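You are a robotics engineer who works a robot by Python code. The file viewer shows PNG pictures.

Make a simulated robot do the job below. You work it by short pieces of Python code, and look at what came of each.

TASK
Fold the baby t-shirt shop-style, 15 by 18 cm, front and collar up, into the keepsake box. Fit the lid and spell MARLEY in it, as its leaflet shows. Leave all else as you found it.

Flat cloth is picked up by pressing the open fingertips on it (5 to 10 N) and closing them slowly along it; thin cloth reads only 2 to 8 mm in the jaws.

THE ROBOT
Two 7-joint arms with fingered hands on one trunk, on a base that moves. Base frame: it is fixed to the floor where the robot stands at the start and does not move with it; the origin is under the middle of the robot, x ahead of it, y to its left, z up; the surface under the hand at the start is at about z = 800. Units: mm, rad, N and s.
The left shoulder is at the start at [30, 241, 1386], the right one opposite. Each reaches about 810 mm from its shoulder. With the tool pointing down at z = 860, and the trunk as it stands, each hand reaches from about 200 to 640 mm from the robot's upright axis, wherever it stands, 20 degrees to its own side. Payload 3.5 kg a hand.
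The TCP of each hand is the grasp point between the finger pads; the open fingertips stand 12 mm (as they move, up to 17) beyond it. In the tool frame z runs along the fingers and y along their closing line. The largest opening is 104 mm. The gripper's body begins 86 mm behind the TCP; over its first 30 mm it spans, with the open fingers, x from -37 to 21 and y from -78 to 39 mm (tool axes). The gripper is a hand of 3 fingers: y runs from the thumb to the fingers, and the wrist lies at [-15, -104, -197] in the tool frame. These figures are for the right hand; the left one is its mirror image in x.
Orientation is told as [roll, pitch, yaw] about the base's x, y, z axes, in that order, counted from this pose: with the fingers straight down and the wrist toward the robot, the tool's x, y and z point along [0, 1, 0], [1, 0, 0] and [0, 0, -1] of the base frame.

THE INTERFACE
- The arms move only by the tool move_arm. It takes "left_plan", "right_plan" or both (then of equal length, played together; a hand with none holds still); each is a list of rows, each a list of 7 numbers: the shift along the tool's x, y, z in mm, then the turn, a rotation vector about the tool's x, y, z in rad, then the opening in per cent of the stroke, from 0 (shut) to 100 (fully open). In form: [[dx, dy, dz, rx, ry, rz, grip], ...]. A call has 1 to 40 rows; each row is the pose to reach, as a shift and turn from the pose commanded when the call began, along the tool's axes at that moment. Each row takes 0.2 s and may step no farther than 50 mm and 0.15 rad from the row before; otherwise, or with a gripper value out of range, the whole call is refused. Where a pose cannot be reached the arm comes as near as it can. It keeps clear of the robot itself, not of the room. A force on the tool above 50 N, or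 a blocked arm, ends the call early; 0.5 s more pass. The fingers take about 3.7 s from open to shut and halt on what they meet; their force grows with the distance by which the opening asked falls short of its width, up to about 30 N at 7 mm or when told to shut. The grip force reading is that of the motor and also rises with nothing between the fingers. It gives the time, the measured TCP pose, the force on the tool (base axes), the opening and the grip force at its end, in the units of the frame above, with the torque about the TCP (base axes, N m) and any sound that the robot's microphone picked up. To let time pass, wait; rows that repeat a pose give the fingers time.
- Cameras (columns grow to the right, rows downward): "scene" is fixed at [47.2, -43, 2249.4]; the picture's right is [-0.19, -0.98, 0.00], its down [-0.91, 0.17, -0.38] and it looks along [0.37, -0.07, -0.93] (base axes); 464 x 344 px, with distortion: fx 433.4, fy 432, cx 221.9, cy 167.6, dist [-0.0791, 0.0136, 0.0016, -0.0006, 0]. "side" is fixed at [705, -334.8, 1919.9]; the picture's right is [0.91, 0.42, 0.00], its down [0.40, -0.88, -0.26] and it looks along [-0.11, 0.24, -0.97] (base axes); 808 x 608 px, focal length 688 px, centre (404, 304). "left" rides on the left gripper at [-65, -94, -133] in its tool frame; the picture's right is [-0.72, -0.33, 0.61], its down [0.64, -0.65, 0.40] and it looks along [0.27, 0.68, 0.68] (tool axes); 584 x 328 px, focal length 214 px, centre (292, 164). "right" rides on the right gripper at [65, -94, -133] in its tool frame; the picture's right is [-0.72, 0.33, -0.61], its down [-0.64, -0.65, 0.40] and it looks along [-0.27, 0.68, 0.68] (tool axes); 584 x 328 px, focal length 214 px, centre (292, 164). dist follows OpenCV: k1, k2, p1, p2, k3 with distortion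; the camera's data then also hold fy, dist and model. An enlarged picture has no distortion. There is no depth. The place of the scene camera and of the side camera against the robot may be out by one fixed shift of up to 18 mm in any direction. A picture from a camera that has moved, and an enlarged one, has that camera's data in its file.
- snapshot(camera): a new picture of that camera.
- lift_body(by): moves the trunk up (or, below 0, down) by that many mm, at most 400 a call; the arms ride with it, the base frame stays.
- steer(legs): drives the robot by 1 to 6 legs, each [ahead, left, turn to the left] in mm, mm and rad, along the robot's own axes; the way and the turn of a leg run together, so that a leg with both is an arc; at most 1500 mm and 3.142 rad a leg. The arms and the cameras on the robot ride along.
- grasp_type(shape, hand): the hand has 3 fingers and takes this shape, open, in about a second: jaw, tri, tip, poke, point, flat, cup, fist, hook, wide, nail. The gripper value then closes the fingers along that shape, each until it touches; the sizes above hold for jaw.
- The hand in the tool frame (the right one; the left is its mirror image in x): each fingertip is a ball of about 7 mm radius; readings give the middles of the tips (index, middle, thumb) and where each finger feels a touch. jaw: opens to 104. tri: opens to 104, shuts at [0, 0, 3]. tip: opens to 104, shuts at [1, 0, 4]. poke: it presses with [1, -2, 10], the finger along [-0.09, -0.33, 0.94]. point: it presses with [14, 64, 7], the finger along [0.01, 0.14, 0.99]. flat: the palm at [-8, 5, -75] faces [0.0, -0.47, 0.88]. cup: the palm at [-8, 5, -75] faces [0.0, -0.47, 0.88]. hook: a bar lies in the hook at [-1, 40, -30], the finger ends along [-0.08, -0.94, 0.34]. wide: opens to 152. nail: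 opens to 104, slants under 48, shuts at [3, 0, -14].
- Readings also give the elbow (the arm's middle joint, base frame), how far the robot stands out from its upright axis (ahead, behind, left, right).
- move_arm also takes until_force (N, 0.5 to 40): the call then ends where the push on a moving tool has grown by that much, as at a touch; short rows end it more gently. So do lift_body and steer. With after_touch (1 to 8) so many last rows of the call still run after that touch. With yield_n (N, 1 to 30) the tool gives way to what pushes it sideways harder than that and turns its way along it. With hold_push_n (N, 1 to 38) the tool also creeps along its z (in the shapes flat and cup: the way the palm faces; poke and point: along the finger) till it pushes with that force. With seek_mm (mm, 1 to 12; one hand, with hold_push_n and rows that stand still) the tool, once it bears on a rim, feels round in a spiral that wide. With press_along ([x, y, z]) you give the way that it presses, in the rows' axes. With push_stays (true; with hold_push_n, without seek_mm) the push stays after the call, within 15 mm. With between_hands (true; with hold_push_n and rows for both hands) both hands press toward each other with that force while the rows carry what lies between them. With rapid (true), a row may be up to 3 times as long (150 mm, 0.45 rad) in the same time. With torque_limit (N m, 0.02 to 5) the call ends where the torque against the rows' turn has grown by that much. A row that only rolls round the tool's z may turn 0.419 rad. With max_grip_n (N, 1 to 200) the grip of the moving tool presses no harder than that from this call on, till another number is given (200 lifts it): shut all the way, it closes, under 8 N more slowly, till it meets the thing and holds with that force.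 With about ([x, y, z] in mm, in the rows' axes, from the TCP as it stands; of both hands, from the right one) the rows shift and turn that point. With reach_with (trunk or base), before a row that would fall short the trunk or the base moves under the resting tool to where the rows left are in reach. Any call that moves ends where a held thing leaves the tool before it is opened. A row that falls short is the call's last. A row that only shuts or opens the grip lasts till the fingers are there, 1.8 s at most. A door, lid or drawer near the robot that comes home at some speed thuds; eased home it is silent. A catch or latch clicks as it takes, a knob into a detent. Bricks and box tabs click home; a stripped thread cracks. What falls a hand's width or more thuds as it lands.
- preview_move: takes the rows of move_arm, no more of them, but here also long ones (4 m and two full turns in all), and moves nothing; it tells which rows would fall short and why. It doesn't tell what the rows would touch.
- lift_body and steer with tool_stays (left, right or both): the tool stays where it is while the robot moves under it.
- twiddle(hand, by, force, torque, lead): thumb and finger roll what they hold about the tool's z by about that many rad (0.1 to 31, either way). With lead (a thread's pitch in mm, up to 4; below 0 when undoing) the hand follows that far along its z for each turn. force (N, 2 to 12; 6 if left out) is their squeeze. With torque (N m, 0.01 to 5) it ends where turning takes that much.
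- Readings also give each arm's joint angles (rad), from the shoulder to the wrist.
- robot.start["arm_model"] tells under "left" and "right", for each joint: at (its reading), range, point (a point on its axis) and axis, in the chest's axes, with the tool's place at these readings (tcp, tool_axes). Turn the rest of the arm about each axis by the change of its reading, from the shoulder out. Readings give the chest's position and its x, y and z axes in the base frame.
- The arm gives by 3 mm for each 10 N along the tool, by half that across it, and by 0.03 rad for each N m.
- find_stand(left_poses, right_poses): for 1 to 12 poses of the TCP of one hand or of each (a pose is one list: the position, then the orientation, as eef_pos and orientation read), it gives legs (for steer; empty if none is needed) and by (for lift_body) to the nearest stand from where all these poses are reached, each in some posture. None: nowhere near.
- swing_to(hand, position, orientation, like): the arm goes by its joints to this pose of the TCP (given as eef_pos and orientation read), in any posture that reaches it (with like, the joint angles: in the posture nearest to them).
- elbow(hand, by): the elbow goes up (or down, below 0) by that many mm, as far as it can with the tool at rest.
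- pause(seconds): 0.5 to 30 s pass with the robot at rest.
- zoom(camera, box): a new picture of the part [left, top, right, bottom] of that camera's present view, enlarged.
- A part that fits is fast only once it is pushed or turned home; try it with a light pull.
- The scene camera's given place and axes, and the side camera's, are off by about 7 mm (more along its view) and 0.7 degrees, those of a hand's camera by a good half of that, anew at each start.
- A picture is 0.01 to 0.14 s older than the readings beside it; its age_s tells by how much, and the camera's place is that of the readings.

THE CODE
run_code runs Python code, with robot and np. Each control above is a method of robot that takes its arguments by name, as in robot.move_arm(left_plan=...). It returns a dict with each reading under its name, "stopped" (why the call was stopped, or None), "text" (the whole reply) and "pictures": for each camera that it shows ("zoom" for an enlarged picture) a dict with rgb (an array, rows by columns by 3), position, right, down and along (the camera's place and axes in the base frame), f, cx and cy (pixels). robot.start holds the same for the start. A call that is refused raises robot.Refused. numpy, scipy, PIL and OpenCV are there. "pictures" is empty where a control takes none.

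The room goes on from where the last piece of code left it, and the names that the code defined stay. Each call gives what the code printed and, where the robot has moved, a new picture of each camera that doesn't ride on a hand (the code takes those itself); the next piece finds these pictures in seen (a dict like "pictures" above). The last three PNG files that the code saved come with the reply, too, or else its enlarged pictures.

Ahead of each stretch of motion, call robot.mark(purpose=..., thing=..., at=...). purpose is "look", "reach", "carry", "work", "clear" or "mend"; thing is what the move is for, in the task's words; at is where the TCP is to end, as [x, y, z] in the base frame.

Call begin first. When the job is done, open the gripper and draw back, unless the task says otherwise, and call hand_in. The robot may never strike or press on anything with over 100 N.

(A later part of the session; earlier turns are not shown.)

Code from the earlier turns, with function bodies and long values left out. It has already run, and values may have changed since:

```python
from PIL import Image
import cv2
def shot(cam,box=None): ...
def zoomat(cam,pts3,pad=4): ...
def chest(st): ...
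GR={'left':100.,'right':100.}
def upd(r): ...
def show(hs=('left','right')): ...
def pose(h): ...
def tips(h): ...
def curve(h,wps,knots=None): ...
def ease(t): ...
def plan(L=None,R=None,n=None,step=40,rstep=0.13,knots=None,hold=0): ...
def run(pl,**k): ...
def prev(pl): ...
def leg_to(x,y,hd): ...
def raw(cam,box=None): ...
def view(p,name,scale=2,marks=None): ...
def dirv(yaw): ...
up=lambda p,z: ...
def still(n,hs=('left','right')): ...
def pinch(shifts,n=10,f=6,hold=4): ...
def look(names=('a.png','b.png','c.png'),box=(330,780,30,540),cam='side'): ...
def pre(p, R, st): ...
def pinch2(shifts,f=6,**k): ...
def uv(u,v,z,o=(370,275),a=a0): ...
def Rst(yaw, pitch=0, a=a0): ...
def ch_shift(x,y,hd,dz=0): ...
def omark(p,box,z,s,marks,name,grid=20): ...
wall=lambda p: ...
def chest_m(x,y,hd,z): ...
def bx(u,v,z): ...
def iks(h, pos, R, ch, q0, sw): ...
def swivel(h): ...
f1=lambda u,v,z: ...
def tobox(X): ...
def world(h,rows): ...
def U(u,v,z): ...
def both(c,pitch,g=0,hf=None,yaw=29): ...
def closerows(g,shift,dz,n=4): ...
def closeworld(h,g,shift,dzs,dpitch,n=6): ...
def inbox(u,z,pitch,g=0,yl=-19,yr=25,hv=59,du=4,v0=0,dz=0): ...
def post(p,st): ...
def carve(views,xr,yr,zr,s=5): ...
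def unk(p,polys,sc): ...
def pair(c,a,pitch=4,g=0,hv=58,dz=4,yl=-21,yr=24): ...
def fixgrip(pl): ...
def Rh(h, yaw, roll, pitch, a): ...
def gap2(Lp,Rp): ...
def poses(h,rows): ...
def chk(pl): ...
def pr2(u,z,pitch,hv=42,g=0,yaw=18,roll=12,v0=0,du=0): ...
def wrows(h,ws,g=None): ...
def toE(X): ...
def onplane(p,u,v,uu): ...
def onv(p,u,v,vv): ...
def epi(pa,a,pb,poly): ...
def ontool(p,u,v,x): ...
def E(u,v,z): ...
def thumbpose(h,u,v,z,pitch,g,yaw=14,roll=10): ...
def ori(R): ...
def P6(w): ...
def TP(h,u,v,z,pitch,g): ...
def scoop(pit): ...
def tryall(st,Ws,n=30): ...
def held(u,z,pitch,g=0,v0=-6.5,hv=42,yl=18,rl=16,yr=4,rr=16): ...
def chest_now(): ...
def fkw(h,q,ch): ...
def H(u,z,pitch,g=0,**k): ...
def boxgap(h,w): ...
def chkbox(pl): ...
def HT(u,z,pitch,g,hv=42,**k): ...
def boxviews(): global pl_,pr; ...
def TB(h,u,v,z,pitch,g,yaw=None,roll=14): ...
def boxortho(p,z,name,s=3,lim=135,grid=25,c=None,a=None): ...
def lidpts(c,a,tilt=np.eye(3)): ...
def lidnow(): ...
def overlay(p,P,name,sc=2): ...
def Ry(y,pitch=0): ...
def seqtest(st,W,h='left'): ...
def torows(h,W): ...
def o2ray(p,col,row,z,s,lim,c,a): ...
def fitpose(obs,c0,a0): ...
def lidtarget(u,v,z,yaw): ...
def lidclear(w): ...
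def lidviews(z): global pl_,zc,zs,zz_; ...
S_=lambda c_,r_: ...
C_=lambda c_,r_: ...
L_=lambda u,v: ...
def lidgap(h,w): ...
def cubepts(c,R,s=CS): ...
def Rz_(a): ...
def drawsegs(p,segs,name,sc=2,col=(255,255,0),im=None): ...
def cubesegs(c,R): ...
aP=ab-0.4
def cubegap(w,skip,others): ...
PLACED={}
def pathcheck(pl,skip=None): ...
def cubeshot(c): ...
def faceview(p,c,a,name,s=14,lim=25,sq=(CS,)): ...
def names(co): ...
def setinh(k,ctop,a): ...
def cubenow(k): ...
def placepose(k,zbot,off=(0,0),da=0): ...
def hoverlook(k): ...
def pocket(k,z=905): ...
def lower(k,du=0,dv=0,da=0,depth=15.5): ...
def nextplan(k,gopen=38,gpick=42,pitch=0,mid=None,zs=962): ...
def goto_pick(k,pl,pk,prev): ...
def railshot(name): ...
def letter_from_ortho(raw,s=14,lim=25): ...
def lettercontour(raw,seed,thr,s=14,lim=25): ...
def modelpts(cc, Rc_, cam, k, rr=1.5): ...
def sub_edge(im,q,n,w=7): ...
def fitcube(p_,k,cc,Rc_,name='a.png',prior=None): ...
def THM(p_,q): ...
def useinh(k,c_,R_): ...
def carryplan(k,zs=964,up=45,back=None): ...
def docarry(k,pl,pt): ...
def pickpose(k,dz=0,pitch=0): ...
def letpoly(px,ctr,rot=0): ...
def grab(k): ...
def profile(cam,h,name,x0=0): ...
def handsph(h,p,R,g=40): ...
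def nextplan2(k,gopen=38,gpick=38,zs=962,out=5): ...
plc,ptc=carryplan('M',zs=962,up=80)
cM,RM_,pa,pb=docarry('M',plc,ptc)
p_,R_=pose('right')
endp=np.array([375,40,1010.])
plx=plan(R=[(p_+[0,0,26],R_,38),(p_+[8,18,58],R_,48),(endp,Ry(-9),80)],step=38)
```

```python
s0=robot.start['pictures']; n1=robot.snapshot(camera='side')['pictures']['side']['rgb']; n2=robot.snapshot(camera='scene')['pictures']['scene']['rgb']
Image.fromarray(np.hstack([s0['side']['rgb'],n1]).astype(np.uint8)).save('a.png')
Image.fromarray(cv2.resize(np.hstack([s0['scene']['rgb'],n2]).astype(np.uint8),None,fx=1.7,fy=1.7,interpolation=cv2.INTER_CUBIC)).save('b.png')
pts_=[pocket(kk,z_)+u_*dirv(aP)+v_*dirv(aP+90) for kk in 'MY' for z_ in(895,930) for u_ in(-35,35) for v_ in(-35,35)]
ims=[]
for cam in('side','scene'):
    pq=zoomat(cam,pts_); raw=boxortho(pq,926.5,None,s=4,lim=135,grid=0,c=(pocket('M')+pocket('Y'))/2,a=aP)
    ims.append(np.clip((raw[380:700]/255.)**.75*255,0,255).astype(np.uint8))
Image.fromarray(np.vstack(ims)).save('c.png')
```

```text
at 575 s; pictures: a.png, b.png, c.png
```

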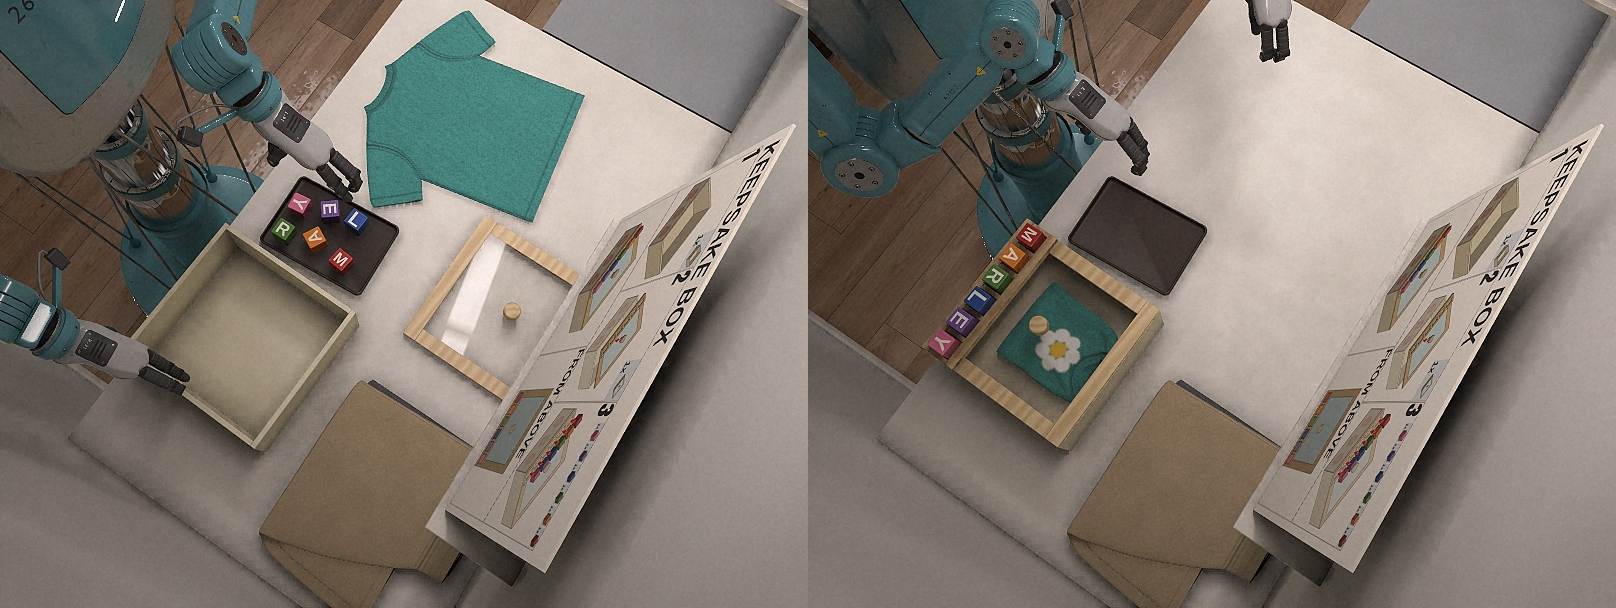

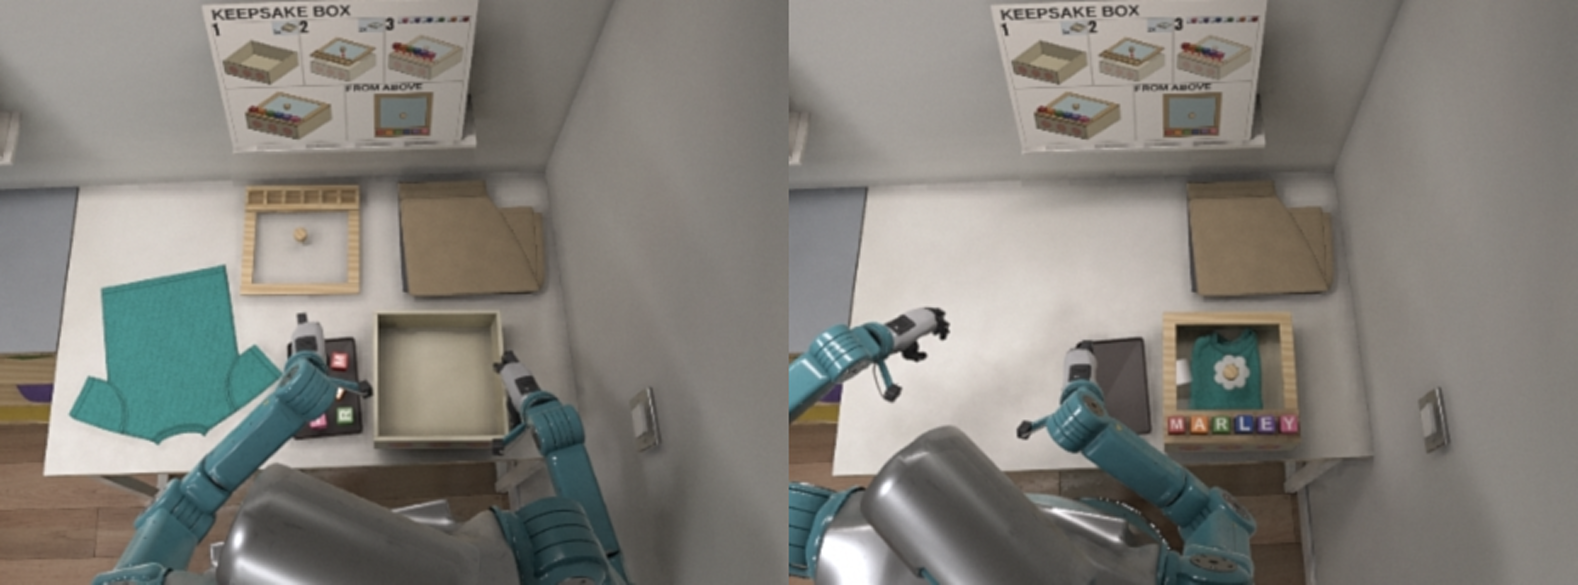

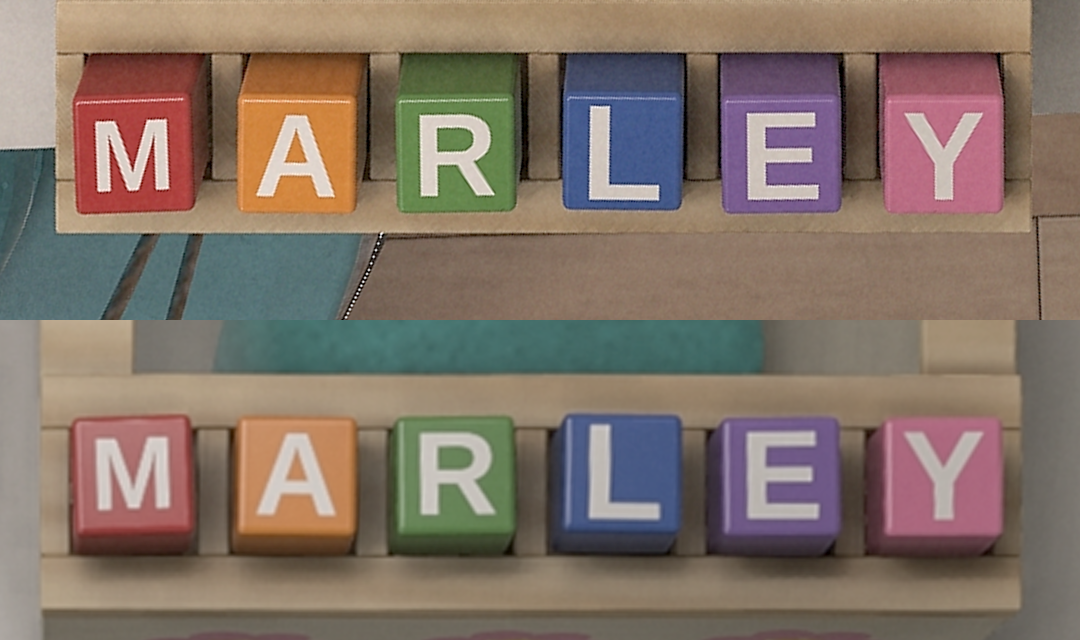

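Request:
hand_in()

```text
Handed in.
```

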